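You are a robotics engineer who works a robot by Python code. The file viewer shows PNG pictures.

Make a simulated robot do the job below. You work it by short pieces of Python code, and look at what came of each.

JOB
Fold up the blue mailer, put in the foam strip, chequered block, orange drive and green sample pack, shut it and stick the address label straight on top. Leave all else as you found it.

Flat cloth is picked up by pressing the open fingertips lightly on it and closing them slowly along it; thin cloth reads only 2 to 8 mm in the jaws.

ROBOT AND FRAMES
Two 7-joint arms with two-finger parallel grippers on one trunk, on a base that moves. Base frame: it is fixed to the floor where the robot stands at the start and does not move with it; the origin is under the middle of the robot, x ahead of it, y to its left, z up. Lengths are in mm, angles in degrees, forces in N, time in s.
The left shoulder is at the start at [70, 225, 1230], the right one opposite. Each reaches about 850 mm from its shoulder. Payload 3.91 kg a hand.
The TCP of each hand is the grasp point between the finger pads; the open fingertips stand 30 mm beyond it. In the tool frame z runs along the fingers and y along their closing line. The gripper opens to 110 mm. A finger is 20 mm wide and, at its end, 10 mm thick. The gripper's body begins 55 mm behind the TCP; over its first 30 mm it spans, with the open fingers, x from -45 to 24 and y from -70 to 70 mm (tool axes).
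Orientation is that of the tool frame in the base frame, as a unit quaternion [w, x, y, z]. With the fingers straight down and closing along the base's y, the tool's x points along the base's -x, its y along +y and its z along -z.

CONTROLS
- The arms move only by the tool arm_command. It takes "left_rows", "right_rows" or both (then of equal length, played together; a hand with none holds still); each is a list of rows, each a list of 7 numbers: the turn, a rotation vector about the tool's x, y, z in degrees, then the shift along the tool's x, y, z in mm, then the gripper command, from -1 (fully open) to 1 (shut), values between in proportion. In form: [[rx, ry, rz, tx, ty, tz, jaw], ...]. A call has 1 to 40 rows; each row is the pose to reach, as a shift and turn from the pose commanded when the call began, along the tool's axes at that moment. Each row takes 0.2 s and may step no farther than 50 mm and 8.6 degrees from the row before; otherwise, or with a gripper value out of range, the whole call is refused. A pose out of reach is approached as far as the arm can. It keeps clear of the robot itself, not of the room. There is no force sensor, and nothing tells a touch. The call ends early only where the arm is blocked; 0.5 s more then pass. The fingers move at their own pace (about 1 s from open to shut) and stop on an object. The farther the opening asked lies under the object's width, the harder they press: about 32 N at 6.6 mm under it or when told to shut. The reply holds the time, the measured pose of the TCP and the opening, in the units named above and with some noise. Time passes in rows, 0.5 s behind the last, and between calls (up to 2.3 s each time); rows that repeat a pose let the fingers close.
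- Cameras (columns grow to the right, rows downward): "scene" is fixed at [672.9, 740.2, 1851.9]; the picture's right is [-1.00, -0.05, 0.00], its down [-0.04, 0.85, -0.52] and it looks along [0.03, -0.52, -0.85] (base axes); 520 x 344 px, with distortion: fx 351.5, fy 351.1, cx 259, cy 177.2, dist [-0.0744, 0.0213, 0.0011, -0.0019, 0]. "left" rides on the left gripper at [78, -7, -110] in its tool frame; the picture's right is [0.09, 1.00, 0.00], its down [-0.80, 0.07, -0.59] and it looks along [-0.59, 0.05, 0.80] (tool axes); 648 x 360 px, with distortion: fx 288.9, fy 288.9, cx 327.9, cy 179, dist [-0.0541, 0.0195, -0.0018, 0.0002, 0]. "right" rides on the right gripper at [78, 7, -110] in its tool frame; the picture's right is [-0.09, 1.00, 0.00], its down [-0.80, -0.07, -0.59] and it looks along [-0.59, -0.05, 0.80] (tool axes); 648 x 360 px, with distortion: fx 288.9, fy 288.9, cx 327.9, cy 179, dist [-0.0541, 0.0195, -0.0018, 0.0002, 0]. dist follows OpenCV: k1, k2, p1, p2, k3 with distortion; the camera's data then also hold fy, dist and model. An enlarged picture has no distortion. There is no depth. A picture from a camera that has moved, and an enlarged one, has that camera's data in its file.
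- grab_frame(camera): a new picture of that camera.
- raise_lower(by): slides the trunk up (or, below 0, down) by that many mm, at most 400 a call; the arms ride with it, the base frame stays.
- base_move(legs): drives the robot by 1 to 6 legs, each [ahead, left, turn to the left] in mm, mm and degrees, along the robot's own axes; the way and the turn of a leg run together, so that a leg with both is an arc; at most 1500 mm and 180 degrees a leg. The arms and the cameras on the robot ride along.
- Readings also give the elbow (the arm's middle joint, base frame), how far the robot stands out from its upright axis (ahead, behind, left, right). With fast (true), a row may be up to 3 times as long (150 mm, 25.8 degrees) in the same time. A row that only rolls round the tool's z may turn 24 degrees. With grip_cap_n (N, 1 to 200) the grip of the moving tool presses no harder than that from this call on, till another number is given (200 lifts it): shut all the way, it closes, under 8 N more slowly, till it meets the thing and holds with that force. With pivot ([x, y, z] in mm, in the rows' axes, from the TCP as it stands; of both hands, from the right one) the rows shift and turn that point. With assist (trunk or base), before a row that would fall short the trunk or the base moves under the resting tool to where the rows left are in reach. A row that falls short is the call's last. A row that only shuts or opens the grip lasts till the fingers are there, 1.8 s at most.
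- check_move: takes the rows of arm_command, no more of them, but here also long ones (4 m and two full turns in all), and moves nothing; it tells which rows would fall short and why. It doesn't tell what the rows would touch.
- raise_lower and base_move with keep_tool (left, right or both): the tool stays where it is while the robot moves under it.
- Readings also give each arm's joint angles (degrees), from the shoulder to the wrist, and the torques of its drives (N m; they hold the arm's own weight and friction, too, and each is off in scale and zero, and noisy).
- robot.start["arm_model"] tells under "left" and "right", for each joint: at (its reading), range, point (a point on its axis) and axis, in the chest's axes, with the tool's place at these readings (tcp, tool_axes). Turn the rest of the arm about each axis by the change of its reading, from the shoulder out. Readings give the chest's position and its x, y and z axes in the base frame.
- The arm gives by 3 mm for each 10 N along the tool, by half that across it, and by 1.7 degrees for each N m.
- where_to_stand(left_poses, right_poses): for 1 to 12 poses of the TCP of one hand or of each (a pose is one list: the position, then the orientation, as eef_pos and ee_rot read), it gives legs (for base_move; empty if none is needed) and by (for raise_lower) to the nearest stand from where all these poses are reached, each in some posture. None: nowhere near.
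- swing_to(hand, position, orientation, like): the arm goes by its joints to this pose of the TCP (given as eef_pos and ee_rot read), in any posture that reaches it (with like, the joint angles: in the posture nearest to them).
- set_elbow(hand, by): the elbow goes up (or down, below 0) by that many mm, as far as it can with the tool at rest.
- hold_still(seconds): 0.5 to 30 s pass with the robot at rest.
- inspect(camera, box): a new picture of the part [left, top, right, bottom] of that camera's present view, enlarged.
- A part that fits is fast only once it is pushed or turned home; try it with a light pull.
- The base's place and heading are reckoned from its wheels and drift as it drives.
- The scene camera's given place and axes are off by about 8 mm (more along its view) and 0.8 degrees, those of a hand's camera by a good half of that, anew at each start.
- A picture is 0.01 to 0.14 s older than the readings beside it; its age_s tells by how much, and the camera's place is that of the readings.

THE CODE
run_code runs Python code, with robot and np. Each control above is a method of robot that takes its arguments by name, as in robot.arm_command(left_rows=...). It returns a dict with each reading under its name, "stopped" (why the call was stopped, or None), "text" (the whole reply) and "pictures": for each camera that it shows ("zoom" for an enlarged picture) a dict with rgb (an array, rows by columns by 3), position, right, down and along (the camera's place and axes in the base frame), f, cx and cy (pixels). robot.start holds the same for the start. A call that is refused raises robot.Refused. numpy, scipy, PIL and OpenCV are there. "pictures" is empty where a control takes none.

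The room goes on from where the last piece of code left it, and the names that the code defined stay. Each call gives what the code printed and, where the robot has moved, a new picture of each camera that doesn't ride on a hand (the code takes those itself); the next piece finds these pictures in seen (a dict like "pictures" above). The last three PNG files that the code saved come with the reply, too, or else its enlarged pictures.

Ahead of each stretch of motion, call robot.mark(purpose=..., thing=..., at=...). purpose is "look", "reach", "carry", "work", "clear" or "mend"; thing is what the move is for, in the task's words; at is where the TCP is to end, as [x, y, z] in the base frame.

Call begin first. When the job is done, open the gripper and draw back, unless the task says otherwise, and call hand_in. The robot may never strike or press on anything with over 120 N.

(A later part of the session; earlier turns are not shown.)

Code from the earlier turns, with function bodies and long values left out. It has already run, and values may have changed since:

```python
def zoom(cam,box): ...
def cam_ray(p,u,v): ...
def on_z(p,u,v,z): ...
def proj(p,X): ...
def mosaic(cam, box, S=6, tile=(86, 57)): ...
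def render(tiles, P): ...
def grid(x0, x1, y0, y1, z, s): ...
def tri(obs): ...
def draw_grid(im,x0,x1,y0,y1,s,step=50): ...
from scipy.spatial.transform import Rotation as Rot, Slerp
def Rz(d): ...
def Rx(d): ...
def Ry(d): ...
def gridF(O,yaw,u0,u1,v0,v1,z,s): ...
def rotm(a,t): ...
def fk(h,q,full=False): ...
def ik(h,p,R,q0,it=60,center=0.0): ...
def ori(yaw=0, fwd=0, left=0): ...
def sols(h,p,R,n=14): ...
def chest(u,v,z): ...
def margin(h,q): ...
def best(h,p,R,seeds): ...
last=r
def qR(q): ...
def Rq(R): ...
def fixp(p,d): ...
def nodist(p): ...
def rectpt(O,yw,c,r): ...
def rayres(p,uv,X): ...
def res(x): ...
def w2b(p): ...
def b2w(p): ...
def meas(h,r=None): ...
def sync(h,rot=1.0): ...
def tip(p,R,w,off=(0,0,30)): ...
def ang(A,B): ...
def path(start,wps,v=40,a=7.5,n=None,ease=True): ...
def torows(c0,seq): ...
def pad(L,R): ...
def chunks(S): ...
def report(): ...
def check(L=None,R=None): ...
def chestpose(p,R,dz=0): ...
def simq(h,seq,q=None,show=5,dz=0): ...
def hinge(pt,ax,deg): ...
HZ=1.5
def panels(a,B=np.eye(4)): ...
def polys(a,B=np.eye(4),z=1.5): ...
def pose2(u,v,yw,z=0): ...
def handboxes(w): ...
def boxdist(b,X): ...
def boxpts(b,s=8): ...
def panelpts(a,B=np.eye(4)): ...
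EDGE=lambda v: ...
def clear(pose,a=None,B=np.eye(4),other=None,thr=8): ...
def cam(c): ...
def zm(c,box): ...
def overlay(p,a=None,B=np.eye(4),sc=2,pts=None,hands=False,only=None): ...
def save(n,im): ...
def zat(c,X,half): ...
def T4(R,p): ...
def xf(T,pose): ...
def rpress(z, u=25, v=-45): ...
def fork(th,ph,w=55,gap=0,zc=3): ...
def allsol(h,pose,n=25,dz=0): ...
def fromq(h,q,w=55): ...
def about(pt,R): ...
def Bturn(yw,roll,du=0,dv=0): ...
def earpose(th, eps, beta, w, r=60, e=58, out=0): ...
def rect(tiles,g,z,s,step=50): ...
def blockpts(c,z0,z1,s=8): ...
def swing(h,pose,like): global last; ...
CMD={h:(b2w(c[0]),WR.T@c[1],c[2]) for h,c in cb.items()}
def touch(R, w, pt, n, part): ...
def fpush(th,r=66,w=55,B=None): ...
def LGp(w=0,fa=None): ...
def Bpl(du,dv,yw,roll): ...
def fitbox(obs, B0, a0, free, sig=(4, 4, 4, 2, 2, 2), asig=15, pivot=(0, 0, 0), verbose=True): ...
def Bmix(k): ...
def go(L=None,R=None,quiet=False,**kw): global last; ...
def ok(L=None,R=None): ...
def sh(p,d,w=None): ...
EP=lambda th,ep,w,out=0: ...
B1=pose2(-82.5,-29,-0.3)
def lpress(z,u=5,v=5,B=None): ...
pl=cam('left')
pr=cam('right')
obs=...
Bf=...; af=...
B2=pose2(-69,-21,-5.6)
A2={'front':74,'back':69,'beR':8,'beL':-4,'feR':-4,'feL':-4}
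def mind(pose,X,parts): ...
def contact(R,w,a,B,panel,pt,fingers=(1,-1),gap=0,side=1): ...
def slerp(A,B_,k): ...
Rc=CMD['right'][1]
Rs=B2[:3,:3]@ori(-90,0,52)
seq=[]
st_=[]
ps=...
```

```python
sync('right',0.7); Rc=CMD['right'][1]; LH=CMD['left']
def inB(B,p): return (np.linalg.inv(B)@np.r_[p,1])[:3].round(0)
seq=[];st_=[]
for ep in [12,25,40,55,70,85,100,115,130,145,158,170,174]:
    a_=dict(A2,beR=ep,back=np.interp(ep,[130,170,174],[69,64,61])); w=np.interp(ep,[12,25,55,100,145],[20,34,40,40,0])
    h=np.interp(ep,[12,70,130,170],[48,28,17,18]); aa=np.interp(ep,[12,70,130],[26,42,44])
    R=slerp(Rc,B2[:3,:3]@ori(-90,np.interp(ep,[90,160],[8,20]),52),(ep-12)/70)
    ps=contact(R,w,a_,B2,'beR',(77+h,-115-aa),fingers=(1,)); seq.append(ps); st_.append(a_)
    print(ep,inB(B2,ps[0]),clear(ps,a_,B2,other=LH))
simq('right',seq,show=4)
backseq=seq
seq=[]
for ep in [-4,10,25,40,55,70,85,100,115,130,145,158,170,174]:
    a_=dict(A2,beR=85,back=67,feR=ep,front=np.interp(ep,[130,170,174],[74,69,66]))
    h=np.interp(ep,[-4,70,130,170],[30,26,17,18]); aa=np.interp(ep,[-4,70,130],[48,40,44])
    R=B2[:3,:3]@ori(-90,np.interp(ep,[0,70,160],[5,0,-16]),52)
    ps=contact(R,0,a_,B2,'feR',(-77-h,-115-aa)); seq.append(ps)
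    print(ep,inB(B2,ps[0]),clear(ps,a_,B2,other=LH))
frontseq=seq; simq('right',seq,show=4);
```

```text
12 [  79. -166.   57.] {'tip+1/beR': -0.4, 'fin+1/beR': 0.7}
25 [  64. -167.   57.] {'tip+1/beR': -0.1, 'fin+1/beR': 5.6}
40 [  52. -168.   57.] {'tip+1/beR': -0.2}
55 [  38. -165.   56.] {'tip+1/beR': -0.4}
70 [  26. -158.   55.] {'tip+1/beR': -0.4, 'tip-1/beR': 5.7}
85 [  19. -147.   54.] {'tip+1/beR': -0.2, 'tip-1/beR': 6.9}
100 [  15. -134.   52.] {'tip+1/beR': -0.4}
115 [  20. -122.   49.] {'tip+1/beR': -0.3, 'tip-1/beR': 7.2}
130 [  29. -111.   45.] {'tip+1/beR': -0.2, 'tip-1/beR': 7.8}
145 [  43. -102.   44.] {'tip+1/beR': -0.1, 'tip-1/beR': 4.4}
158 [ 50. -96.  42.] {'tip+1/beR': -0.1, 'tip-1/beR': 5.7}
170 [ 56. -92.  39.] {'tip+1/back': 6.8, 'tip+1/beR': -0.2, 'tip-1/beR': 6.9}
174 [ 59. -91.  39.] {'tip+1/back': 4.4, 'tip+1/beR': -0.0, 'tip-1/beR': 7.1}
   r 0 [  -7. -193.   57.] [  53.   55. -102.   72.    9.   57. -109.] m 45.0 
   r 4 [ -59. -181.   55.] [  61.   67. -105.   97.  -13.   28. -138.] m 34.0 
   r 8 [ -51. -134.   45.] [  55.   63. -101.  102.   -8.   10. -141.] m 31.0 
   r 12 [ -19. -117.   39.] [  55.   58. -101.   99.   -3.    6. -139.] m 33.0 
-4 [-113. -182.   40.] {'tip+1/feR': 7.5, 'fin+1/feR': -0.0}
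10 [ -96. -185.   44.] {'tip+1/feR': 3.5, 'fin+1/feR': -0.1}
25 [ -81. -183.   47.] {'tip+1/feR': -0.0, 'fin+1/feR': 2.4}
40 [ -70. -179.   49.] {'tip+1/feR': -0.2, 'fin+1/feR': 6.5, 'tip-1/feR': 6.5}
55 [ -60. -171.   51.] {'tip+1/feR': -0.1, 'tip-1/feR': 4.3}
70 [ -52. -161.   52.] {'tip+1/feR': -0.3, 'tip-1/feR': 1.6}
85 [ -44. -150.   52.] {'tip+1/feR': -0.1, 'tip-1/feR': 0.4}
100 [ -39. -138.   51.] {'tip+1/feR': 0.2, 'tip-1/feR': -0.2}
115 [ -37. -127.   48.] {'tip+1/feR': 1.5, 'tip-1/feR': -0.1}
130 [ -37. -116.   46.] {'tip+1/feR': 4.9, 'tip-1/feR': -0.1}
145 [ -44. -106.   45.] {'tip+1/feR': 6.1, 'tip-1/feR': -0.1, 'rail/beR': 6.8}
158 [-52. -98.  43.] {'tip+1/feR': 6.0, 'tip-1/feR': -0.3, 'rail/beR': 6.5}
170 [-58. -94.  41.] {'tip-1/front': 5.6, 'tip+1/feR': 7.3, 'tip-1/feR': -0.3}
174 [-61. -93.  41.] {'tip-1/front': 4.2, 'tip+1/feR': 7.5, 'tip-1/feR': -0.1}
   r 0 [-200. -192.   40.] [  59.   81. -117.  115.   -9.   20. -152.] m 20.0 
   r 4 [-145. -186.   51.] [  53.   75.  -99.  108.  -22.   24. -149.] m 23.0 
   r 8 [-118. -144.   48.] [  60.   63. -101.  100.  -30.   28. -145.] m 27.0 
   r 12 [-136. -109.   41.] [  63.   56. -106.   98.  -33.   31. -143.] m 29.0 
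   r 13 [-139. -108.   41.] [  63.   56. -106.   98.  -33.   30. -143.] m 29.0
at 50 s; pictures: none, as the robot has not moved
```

```python
ret=[]
for ep in [150,125,100,80]:
    a_=dict(A2,beR=ep,back=68); R=B2[:3,:3]@ori(-90,np.interp(ep,[90,160],[8,20]),52)
    ret.append(contact(R,0,a_,B2,'beR',(77+22,-115-46)))
outp=xf(B2,(np.array([10,-190,66.]),ori(-90,6,52),0))
c=CMD['right']
P1=[sh(c,[0,0,0],12)]+path(sh(c,[0,0,0],12),backseq,v=17,a=6)
P2=path(backseq[-1],ret+[outp],v=22)
print([inB(B2,p[0]) for p in ret])
if ok(None,P1+P2):
    robot.mark(purpose='work',thing='blue mailer right back ear',at=w2b(backseq[-1][0]).tolist())
    go(None,P1)
    a_=dict(A2,beR=172,back=62); save('a',overlay(cam('left'),a_,B2))
    go(None,P2)
    a_=dict(A2,beR=85,back=67); save('b',overlay(cam('left'),a_,B2)); save('c',overlay(cam('right'),a_,B2))
```

```text
[array([  47., -100.,   50.]), array([  38., -117.,   54.]), array([  37., -137.,   56.]), array([  41., -155.,   55.])]
20 rows: every row is in reach
left p [-58.    0.5  33.8] err [4.3 4.6 5.6] rot [ 0.3 -0.7  0.4] w 0.0 q [ 40.  28. -61.  87. -65. -17. 120.]
right p [ -24.4 -122.    46.7] err [-5.4 -4.8  7.8] rot [2.1 0.8 2. ] w 2.9 q [  67.   57. -118.   99.    4.   10. -134.]
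t 53.4 chest [-489.2    5.9  477.5]
left p [-64.3 -13.   38.8] err [-2.  -8.8 10.6] rot [-2.4  0.2 -0.9] w 0.0 q [ 39.  28. -61.  88. -64. -15. 120.]
right p [ -79.6 -201.5   65.7] err [-2.   9.6 -0.3] rot [0.2 0.6 0.1] w 2.9 q [  76.   70. -122.  102.  -12.   27. -140.]
t 55.3 chest [-487.2    7.7  477.8]
at 55 s; pictures: scene, a.png, b.png, c.png
```

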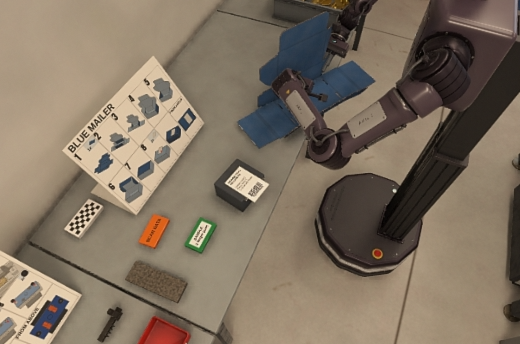

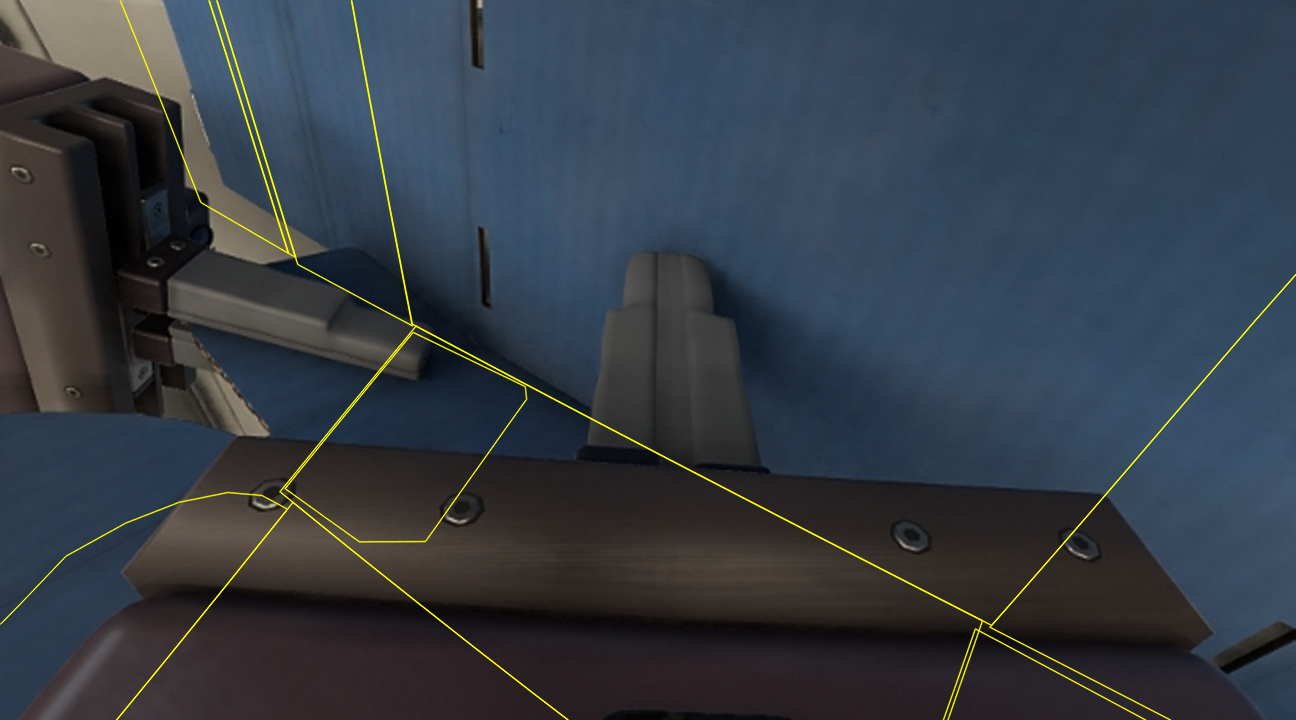

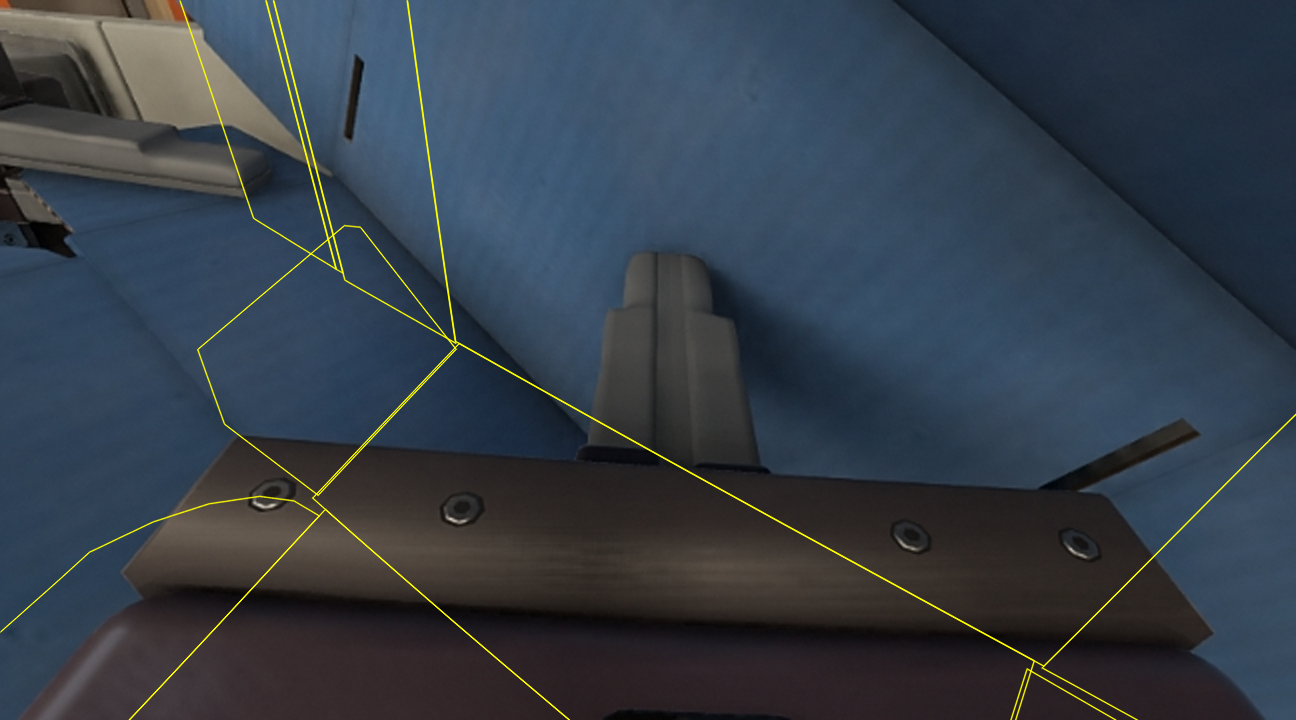

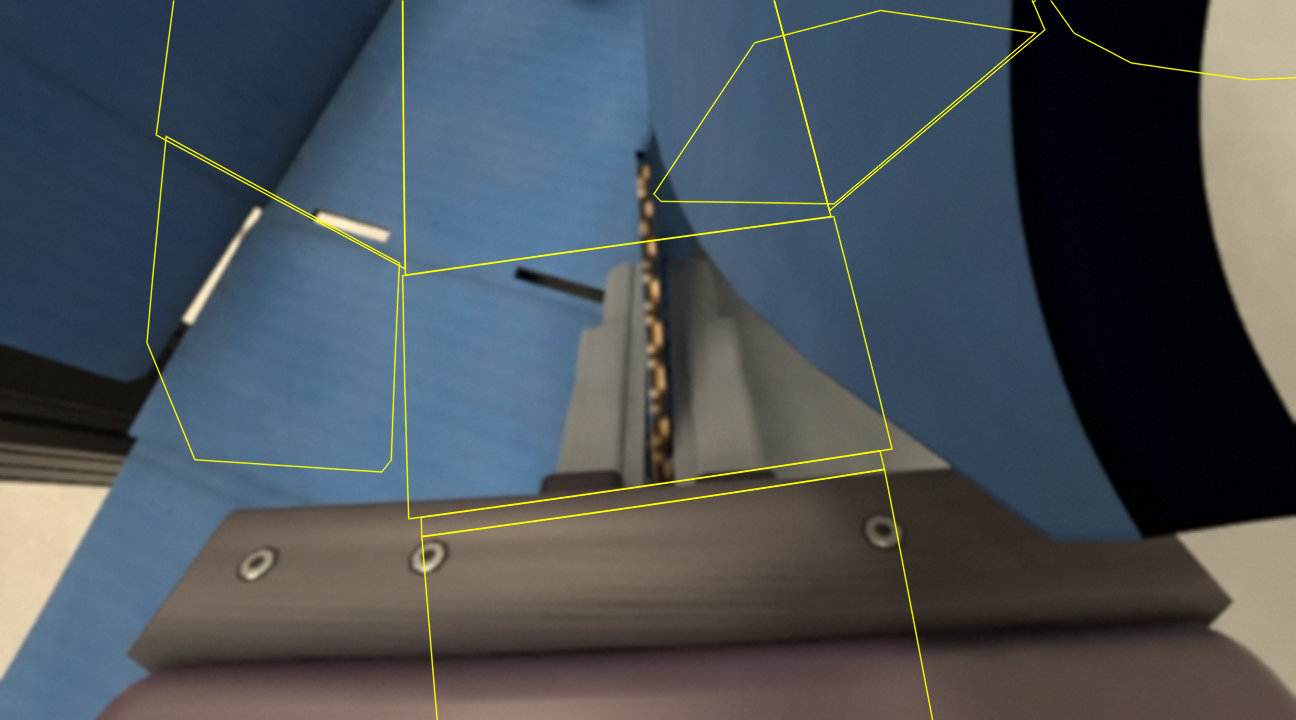

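```python
ps=zat('scene',[-80,-30,90],100); save('a',overlay(ps))
print(last['text'])
save('b',overlay(zat('scene',[-60,-180,100],45)))
```

```text
t: 55.3
left_eef_pos: [576.5, -203.5, 888.3]
left_ee_rot: [-0.064, 0.208, 0.932, -0.289]
left_gripper_width: 0.0
left_joint angles: [39.0, 27.9, -60.6, 87.6, -64.3, -14.9, 119.5]
left_joint torques: [12.09, 14.95, 3.09, -6.32, -0.95, -4.65, -0.02]
left_elbow: [531.7, 201.0, 1119.0]
right_eef_pos: [501.7, -377.2, 915.2]
right_ee_rot: [-0.203, 0.767, 0.466, 0.391]
right_gripper_width: 2.9
right_joint angles: [75.6, 70.4, -121.6, 102.2, -11.7, 26.8, -139.9]
right_joint torques: [11.32, 9.52, 5.88, -2.54, 0.15, 0.47, -0.22]
right_elbow: [180.1, -576.2, 1288.4]
right joints allow a turn about the tool's z of: [320.0, -40.0]
trunk travel left (down, up): [-822.0, 118.0]
robot x, y, heading: [181.7, -46.6, -19.7]
stands out: [509.0, 265.0, 429.0, 575.0]
chest position: [182.5, -48.6, 1327.3]
chest axes: [[0.9422, -0.3351, -0.0022], [0.3351, 0.9422, 0.0008], [0.0018, -0.0015, 1.0]]
at 55 s; pictures: a.png, b.png
```

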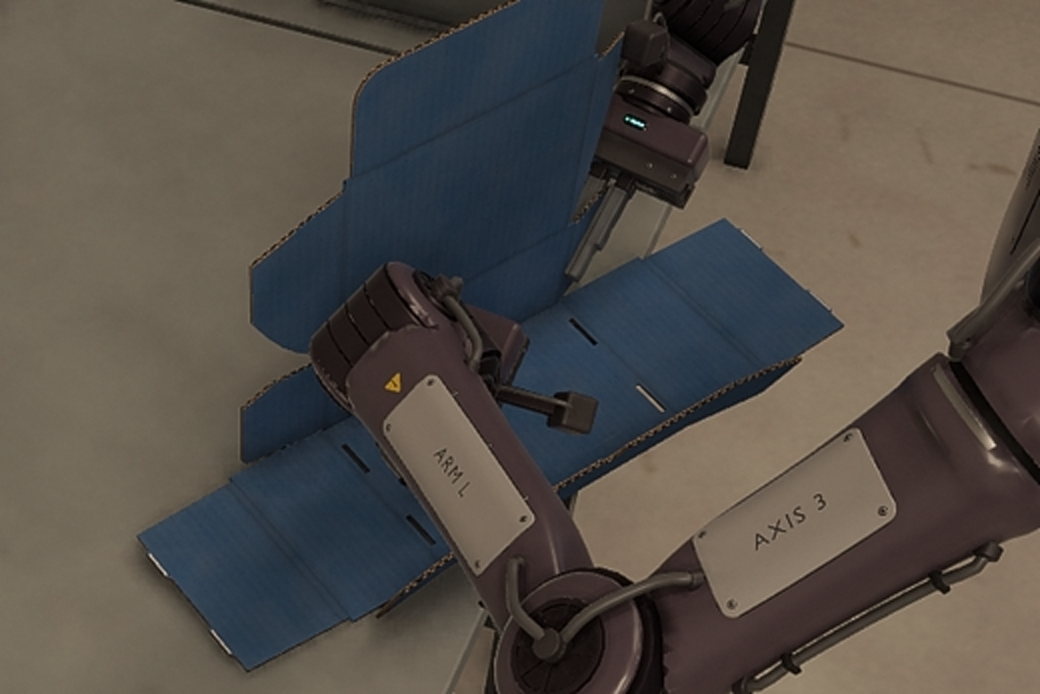

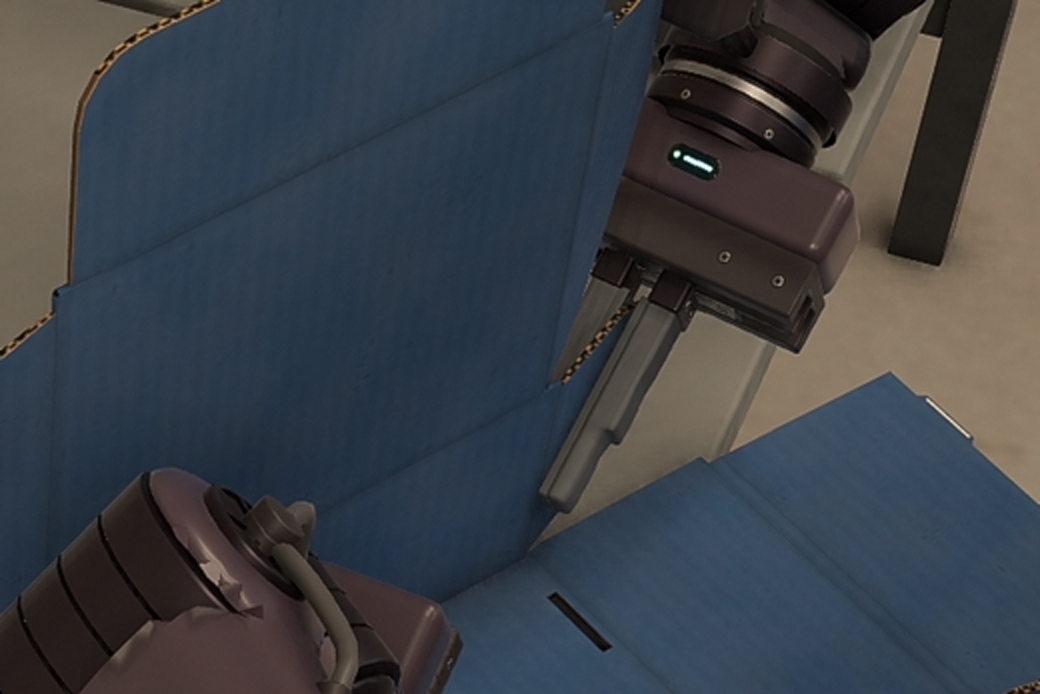

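```python
pl=cam('left'); pr=cam('right')
obs=[(pl,(353,97),'base',(40.5,-112)),(pl,(1190,427),'base',(-55.5,112)),(pr,(352,226),'base',(-40.5,-112)),(pr,(519,273),'base',(25,-112)),
(ps,(725,218),'inR',(70.4,-289)),(ps,(844,325),'inR',(-70.7,-289)),(ps,(136,538),'inL',(70.4,289)),(ps,(247,671),'inL',(-70.7,289)),(ps,(583,331),'base',(40.5,-112)),(ps,(650,398),'base',(-40.5,-112)),(ps,(356,458),'base',(40.5,112)),
(ps,(345,180),'lid',(310,107.4)),(ps,(597,56),'lid',(310,-107.4)),(ps,(251,266),'duL',(276,181)),(ps,(242,408),'beL',(141.4,187)),(ps,(802,358),'feR',(-141.6,-187.4)),(pr,(640,157),'back',(160,-115.6,1.5))]
Bf,af=fitbox(obs,pose2(-80,-30,-38),{'front':73,'back':72,'beR':-30,'beL':-4,'feR':-5,'feL':-5,'duR':-30},['front','back','lid','outL','outR','beL'],sig=(25,25,3,2,2,12),asig=8)
save('a',overlay(pr,af,Bf)); save('b',overlay(ps,af,Bf))
pR,RR=meas('right'); pL,RL=meas('left')
Tb=panels(af,Bf)[0]['back']; Ti=np.linalg.inv(Tb)
print('R tcp in back-wall frame',(Ti@np.r_[pR,1])[:3],'axes',(Ti[:3,:3]@RR).round(2))
print('L tip in box',inB(Bf,pL+RL@[0,10,30]))
```

```text
dx [ 7.1 -5.5  7.7 -0.8 -4.2  5.7] {'front': 69.0, 'back': 88.1, 'lid': -0.6, 'outL': 0.9, 'outR': 0.4, 'beL': -4.7} res [1.4 1.2 1.  1.7 0.6 0.3 0.8 0.5 0.9 0.3 0.6 0.3 0.8 0.7 0.2 0.7 0.6]
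B [-77.8 -38.7   7.7] [-32.2  -4.2  -1. ]
R tcp in back-wall frame [ 125.18 -139.51   -9.12] axes [[ 0.81  0.02 -0.59]
 [ 0.54  0.37  0.76]
 [ 0.24 -0.93  0.29]]
L tip in box [ 2. 21.  1.]
at 55 s; pictures: a.png, b.png
```

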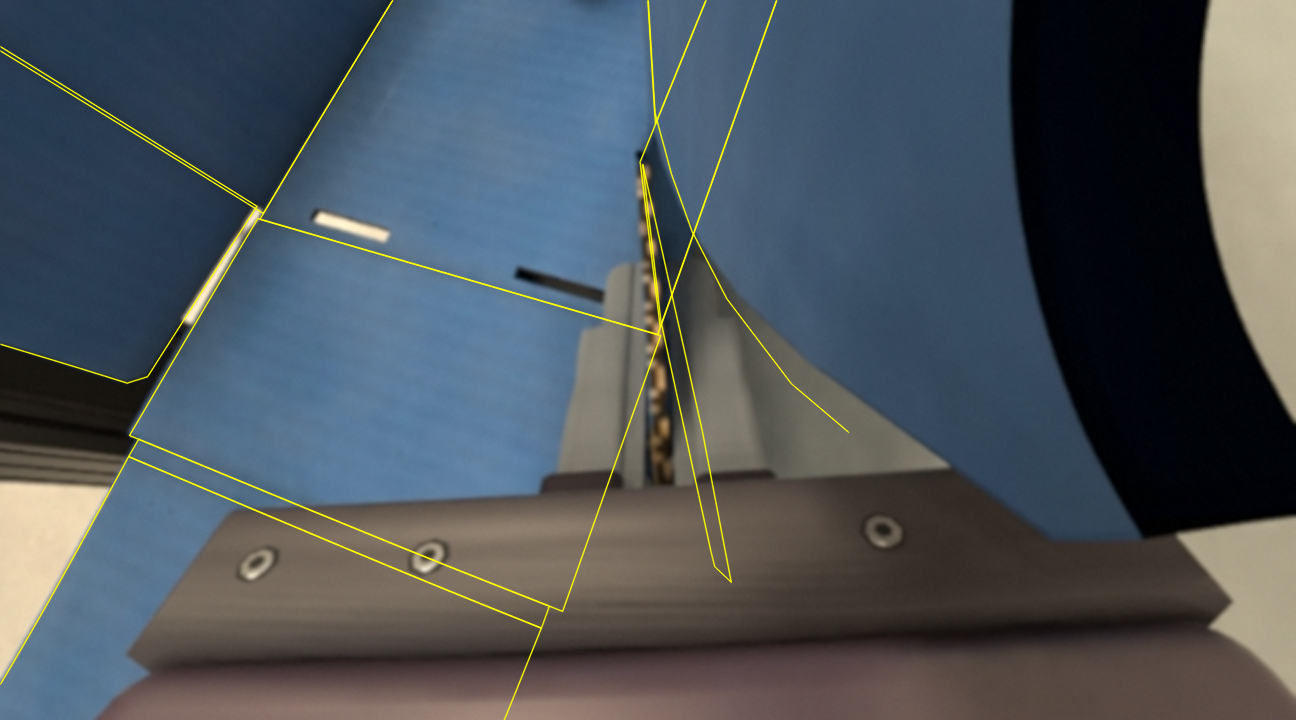

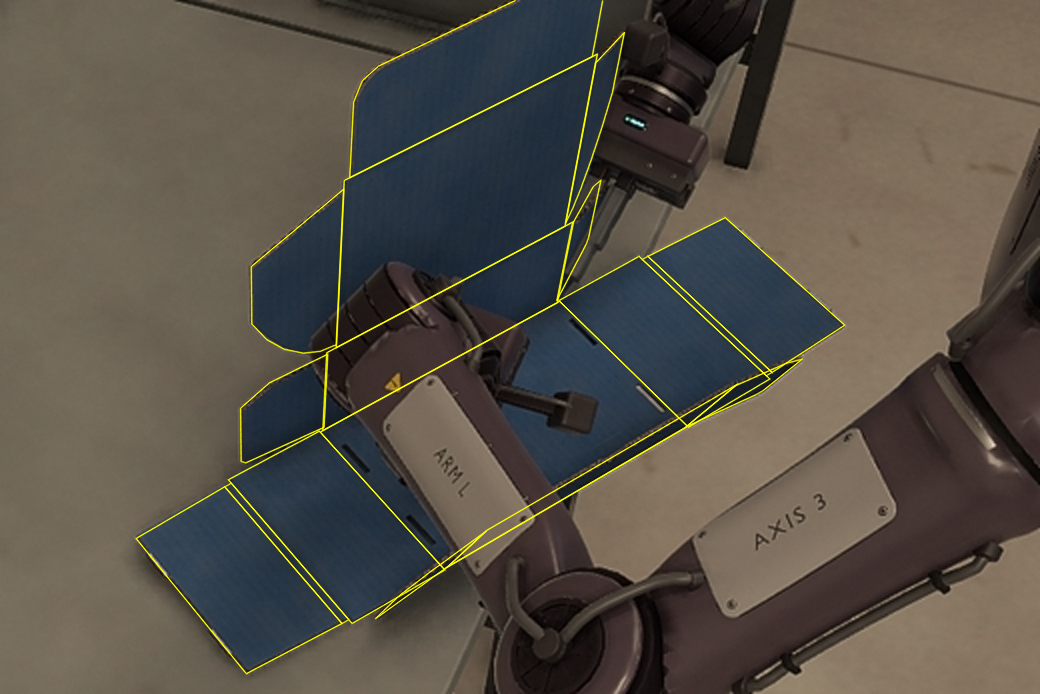

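```python
af['beR']=-21.5
Te=panels(af,Bf)[0]['beR']; G=np.linalg.inv(Te)@T4(RR,pR); print(G.round(2))
# make the grip exactly flat on the ear
zax=G[:3,2].copy(); zax[2]=0; zax/=np.linalg.norm(zax); yax=np.array([0,0,-1.]); G2=T4(np.array([np.cross(yax,zax),yax,zax]).T,[G[0,3],G[1,3],HZ]); print(G2.round(2))
piv=(B2@np.array([5,10,0,1]))[:3]
B3=pose2(*(piv[:2]-(Rz(-6)@[2,21,0])[:2]),-6); print(B3[:3,3])
def Bm(k,kz):
    e0=Rot.from_matrix(Bf[:3,:3]).as_euler('ZYX',degrees=True); R=Rot.from_euler('ZYX',[e0[0]+(-6-e0[0])*k,e0[1]*(1-kz),e0[2]*(1-kz)],degrees=True).as_matrix()
    p0=(Bf@[2,21,0,1])[:3]; pv=p0+(piv-p0)*kz
    return T4(R,pv-R@[2,21,0])
def gp(B,a,w=0,out=0):
    T=panels(a,B)[0]['beR']@G2; return (T[:3,3]-T[:3,2]*out,T[:3,:3],w)
wps=[]
for k,kz,bk,ep in [(0.05,0.5,86,-20),(0.2,1,84,-14),(0.5,1,82,0),(0.8,1,80,18),(1,1,78,40),(1,1,76,60),(1,1,75,80),(1,1,75,100),(1,1,75,112)]:
    B=Bm(k,kz); a_=dict(A2,back=bk,beR=ep,duR=-15,front=73); p_=gp(B,a_); wps.append(p_)
    print(ep,p_[0].round(0),p_[1][:,2].round(2),{k:v for k,v in clear(p_,a_,B,other=CMD['left']).items() if 'beR' not in k},clear(CMD['left'],a_,B).keys())
simq('right',wps,show=1); ok(None,wps)
```

```text
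[[   0.81    0.02   -0.59  125.18]
 [   0.59    0.01    0.81 -141.7 ]
 [   0.02   -1.     -0.01    0.6 ]
 [   0.      0.      0.      1.  ]]
[[   0.81    0.     -0.59  125.18]
 [   0.59    0.      0.81 -141.7 ]
 [   0.     -1.      0.      1.5 ]
 [   0.      0.      0.      1.  ]]
[-67.23 -32.21   0.  ]
-20 [ -73. -199.   57.] [ 0.13  0.8  -0.58] {'tip+1/back': -1.2, 'tip-1/back': -1.8, 'cam/duR': -17.4} dict_keys(['tip+1/base', 'tip-1/base', 'tip+1/table', 'tip-1/table'])
-14 [ -59. -195.   49.] [ 0.13  0.82 -0.56] {'tip+1/back': -1.3, 'tip-1/back': -1.7, 'cam/duR': -17.4} dict_keys(['tip+1/base', 'tip-1/base', 'tip+1/table', 'tip-1/table'])
0 [ -39. -192.   49.] [ 0.19  0.79 -0.58] {'tip+1/back': -1.5, 'tip-1/back': -1.5, 'cam/duR': -8.2} dict_keys(['tip+1/base', 'tip-1/base', 'tip+1/table', 'tip-1/table'])
18 [ -21. -184.   50.] [ 0.29  0.73 -0.62] {'tip+1/back': -1.8, 'tip-1/back': -1.2, 'cam/duR': 4.5} dict_keys(['tip+1/base', 'tip-1/base', 'tip+1/table', 'tip-1/table'])
40 [ -12. -174.   52.] [ 0.45  0.58 -0.68] {'tip+1/back': -2.1, 'tip-1/back': -0.9} dict_keys(['tip+1/base', 'tip-1/base', 'tip+1/table', 'tip-1/table'])
60 [ -15. -167.   54.] [ 0.58  0.35 -0.74] {'tip+1/back': -2.4, 'tip-1/back': -1.2} dict_keys(['tip+1/base', 'tip-1/base', 'tip+1/table', 'tip-1/table'])
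80 [ -16. -158.   55.] [ 0.63  0.08 -0.77] {'tip+1/back': -2.5, 'tip-1/back': -2.0} dict_keys(['tip+1/base', 'tip-1/base', 'tip+1/table', 'tip-1/table'])
100 [ -15. -149.   55.] [ 0.6  -0.2  -0.77] {'tip+1/back': -2.5, 'tip-1/back': -2.8} dict_keys(['tip+1/base', 'tip-1/base', 'tip+1/table', 'tip-1/table'])
112 [ -13. -143.   54.] [ 0.54 -0.36 -0.76] {'tip+1/back': -2.4, 'tip-1/back': -3.4} dict_keys(['tip+1/base', 'tip-1/base', 'tip+1/table', 'tip-1/table'])
   r 0 [ -73. -199.   57.] [  68.   68. -111.   97.  -16.   31. -137.] m 35.0 
   r 1 [ -59. -195.   49.] [  63.   65. -106.   93.  -17.   34. -134.] m 38.0 
   r 2 [ -39. -192.   49.] [  60.   64. -102.   92.  -18.   29. -128.] m 44.0 
   r 3 [ -21. -184.   50.] [  57.   64.  -97.   95.  -17.   19. -120.] m 49.0 
   r 4 [ -12. -174.   52.] [  52.   65.  -92.  103.  -14.   -1. -108.] m 41.0 
   r 5 [ -15. -167.   54.] [ 48.  63. -89. 111. -12. -26. -95.] m 33.0 
   r 6 [ -16. -158.   55.] [ 45.  56. -85. 113. -17. -51. -80.] m 31.0 
   r 7 [ -15. -149.   55.] [ 36.  43. -71. 108. -33. -75. -64.] m 36.0 
   r 8 [ -13. -143.   54.] [ 29.  33. -61. 102. -39. -89. -60.] m 26.0 
9 rows: every row is in reach
at 55 s; pictures: scene
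```

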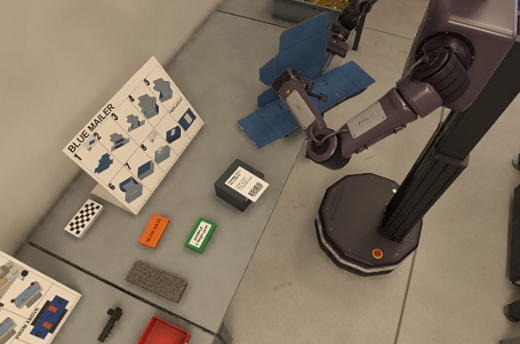

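```python
wps=[]
for k,kz,bk,ep in [(0.05,0.5,86,-20),(0.2,1,84,-15),(0.5,1,81,-5),(0.8,1,77,5),(1,1,74,14)]:
    wps.append(gp(Bm(k,kz),dict(A2,back=bk,beR=ep)))
Rp=path(CMD['right'],wps,v=14,a=5)
e=wps[-1]; op=(e[0]-e[1][:,1]*14,e[1],44)
Rp+=[sh(e,[0,0,0],20),(e[0]-e[1][:,1]*2,e[1],44),(e[0]-e[1][:,1]*6,e[1],44),op]
if ok(None,Rp):
    robot.mark(purpose='mend',thing='blue mailer',at=w2b(op[0]).tolist())
    go(None,Rp)
    a_=dict(A2,back=72,beR=0,duR=-12)
    pl=cam('left'); pr=cam('right'); ps=zat('scene',[-80,-30,90],90)
    save('a',overlay(pr,a_,B3)); save('b',overlay(ps,a_,B3)); save('c',overlay(pl,a_,B3))
```

```text
12 rows: every row is in reach
left p [-57.6  -2.5  32.3] err [4.7 1.7 4.1] rot [-0.3 -0.4  0.2] w 0.0 q [ 39.  28. -61.  87. -64. -17. 120.]
right p [ -10.1 -176.6   52.3] err [ 0.9 -0.2 -1. ] rot [-0.1  0.8  0.2] w 43.6 q [  72.   56. -114.   86.  -18.   33. -115.]
t 59.0 chest [-486.1    7.9  476.7]
at 59 s; pictures: scene, a.png, b.png, c.png
```

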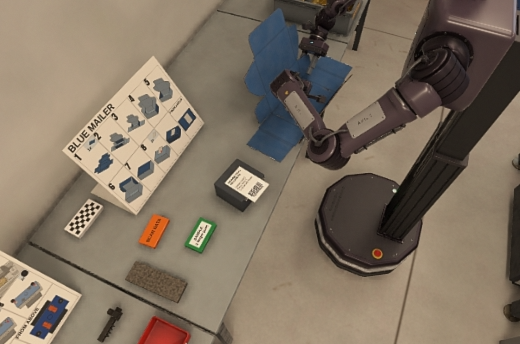

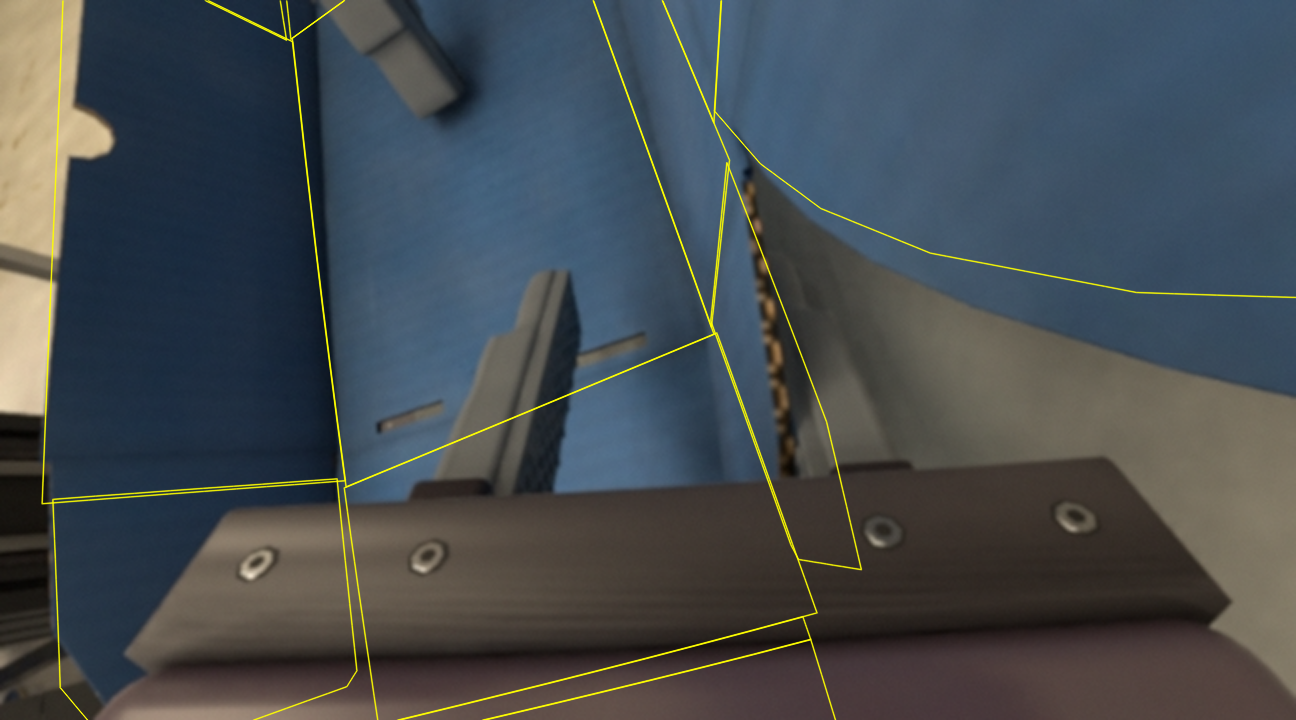

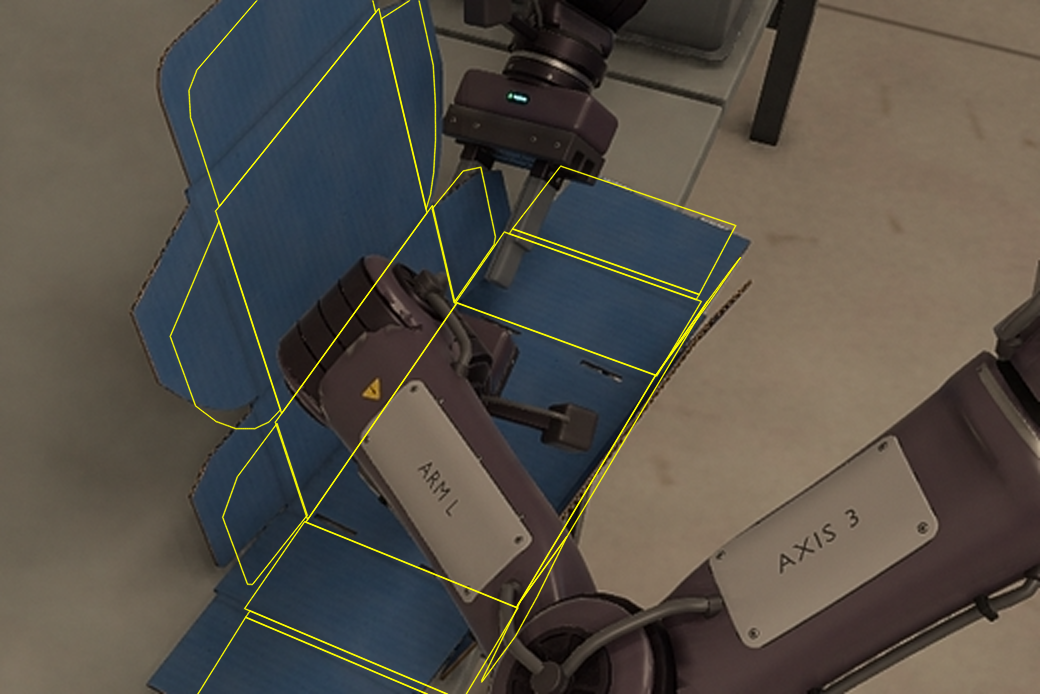

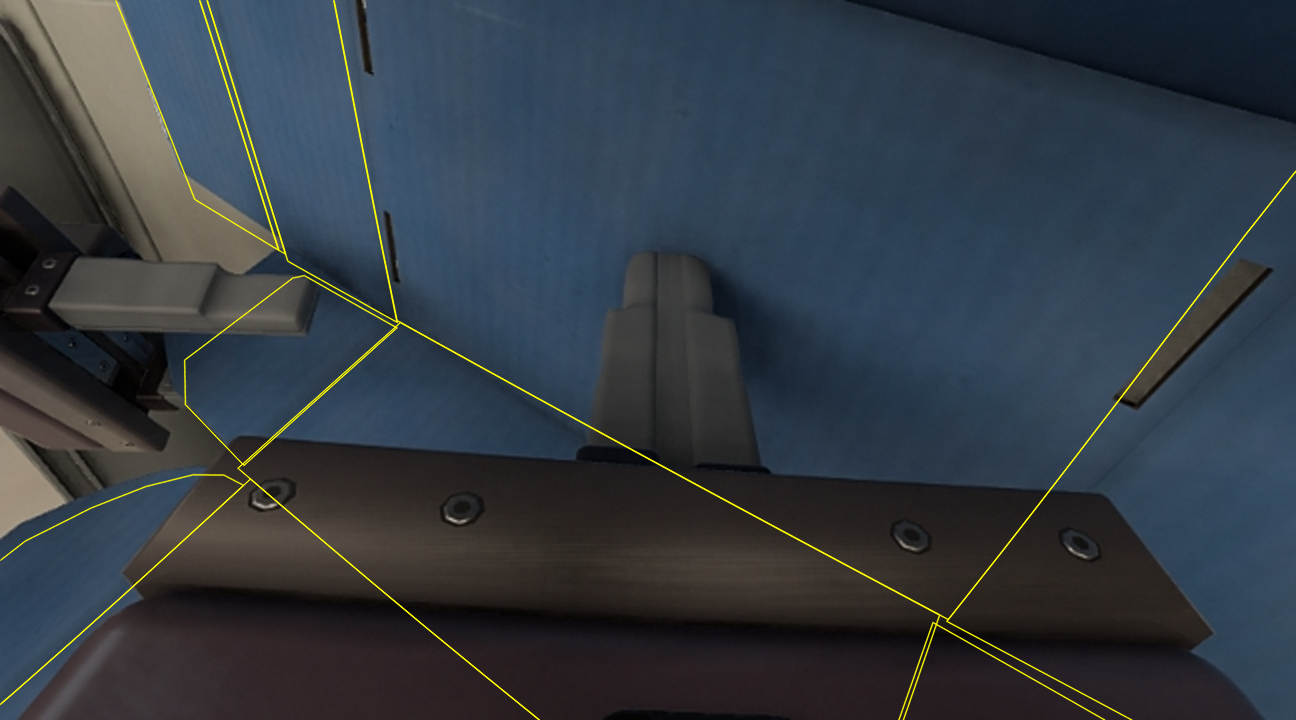

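```python
obs=[(pl,(391,247),'base',(40.5,-112)),(pl,(368,74),'base',(-25,-112)),(pl,(1193,335),'base',(-40.5,112)),(pl,(185,174),'inR',(70.4,-289)),(pr,(410,416),'base',(-40.5,-112)),(pr,(748,171),'back',(160,-115.6,1.5)),
(ps,(750,242),'inR',(-70.7,-289)),(ps,(147,683),'inL',(70.4,289)),(ps,(188,190),'lid',(310,107.4)),(ps,(131,312),'duL',(276,181)),(ps,(190,495),'beL',(141.4,187)),(ps,(750,283),'feR',(-141.6,-187.4)),(ps,(501,172),'beR',(141.4,-187)),(pr,(78,60),'front',(-160,30))]
Bf,af=fitbox(obs[:-1],B3,{'front':73,'back':70,'beR':10,'beL':-4,'feR':-5,'feL':-5,'duR':-15},['front','back','lid','outL','outR','beL','beR'],sig=(15,15,1,0.5,0.5,8),asig=8)
save('a',overlay(pr,af,Bf))
def flat(B):
    e=Rot.from_matrix(B[:3,:3]).as_euler('ZYX',degrees=True); return pose2(B[0,3],B[1,3],e[0])
B4=flat(Bf); A2=dict(af,front=73,outL=0,outR=0); sync('right',0.7); Rc=CMD['right'][1]; LH=(*meas('left'),0)
seq=[]
for ep in [8,22,38,54,70,85,100,115,130,145,158,170,175]:
    a_=dict(A2,beR=ep,back=np.interp(ep,[0,60,130,170,175],[70,70,67,63,60])); w=44
    h=np.interp(ep,[8,70,130,170],[26,22,17,18]); aa=np.interp(ep,[8,70,130],[50,52,50])
    R=slerp(Rc,B4[:3,:3]@ori(-90,np.interp(ep,[90,160],[8,20]),52),(ep-8)/70)
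    ps_=contact(R,w,a_,B4,'beR',(77+h,-115-aa),fingers=(1,)); seq.append(ps_)
    print(ep,inB(B4,ps_[0]),clear(ps_,a_,B4,other=LH))
backseq=seq; print(inB(B4,CMD['right'][0]))
```

```text
dx [ 7.3  5.5  1.   0.4 -0.2 -4.5] {'front': 67.5, 'back': 68.5, 'lid': 0.9, 'outL': 0.5, 'outR': 0.3, 'beL': -6.0, 'beR': 9.9} res [1.5 1.3 1.6 1.  1.3 0.5 0.9 1.  0.9 1.2 0.9 0.6 0.3]
B [-59.4 -27.5   1. ] [-10.5  -0.2   0.4]
8 [  63. -182.   50.] {'tip+1/beR': 0.2, 'fin+1/beR': -0.4}
22 [  49. -182.   51.] {'tip+1/beR': -0.4, 'fin+1/beR': 2.0}
38 [  36. -179.   52.] {'tip+1/beR': -0.3, 'fin+1/beR': 6.8}
54 [  23. -171.   53.] {'tip+1/beR': -0.0}
70 [  12. -161.   53.] {'tip+1/beR': -0.0}
85 [   7. -147.   53.] {'tip+1/beR': -0.1}
100 [   5. -132.   52.] {'tip+1/beR': -0.4}
115 [   7. -117.   50.] {'tip+1/beR': -0.4}
130 [  11. -104.   46.] {'tip+1/beR': -0.2}
145 [ 19. -92.  42.] {'tip-1/base': 7.9, 'tip+1/beR': -0.3}
158 [ 27. -84.  39.] {'tip-1/base': 4.0, 'tip+1/beR': -0.1, 'tip-1/table': 6.8}
170 [ 35. -80.  35.] {'tip-1/base': 1.9, 'tip+1/back': 7.4, 'tip+1/beR': -0.4, 'tip-1/table': 3.5}
175 [ 39. -79.  34.] {'tip-1/base': 0.3, 'tip+1/back': 3.3, 'tip+1/beR': -0.2, 'tip-1/table': 2.0}
[  76. -138.   52.]
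at 59 s; pictures: a.png
```

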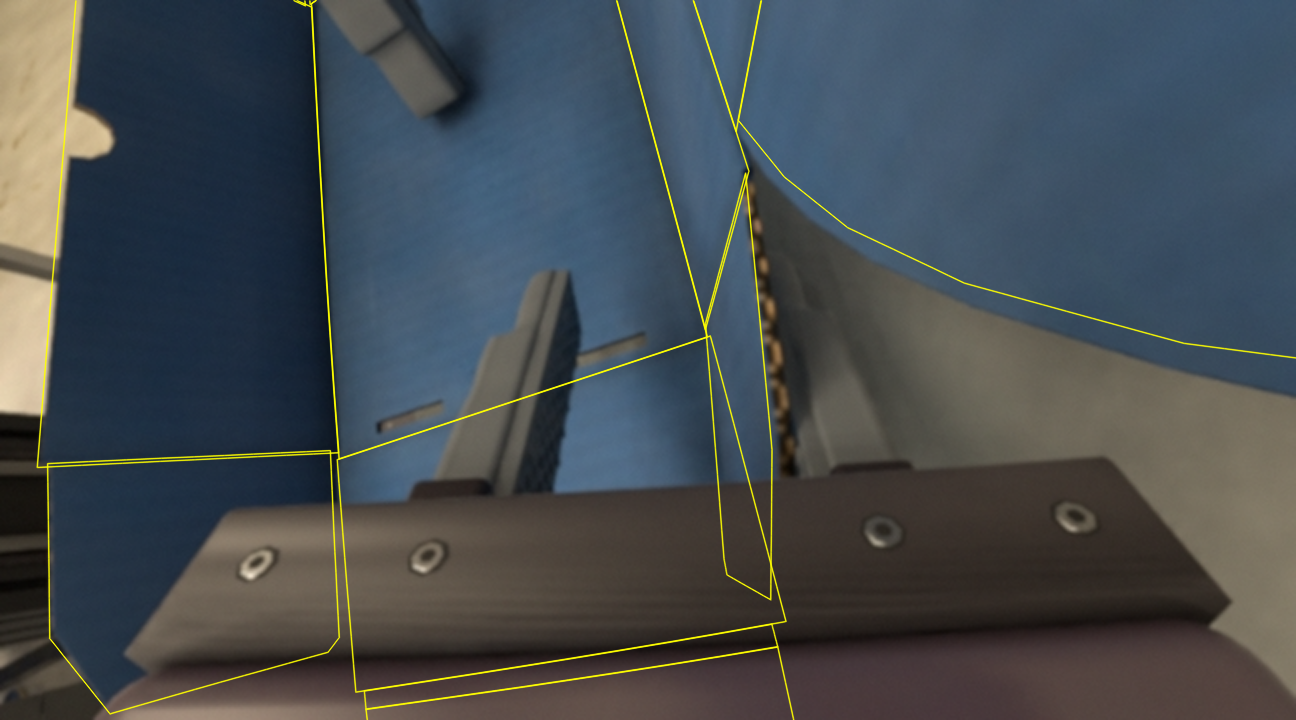

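```python
P1=path(CMD['right'],backseq[:7],v=16,a=6)
if ok(None,P1):
    robot.mark(purpose='work',thing='blue mailer right back ear',at=w2b(backseq[6][0]).tolist())
    go(None,P1)
    a_=dict(A2,beR=100,back=68); save('a',overlay(cam('left'),a_,B4)); save('b',overlay(cam('right'),a_,B4))
```

```text
10 rows: every row is in reach
left p [-58.6  -3.4  33. ] err [3.7 0.7 4.8] rot [-0.4 -0.1  0. ] w 0.0 q [ 39.  28. -61.  87. -65. -16. 120.]
right p [ -79.2 -158.    53.7] err [-0.6  0.6  1.3] rot [-0.3  0.1 -0. ] w 43.6 q [  69.   68. -120.  107.   -2.   12. -136.]
t 61.4 chest [-486.9    7.4  478.2]
at 61 s; pictures: scene, a.png, b.png
```

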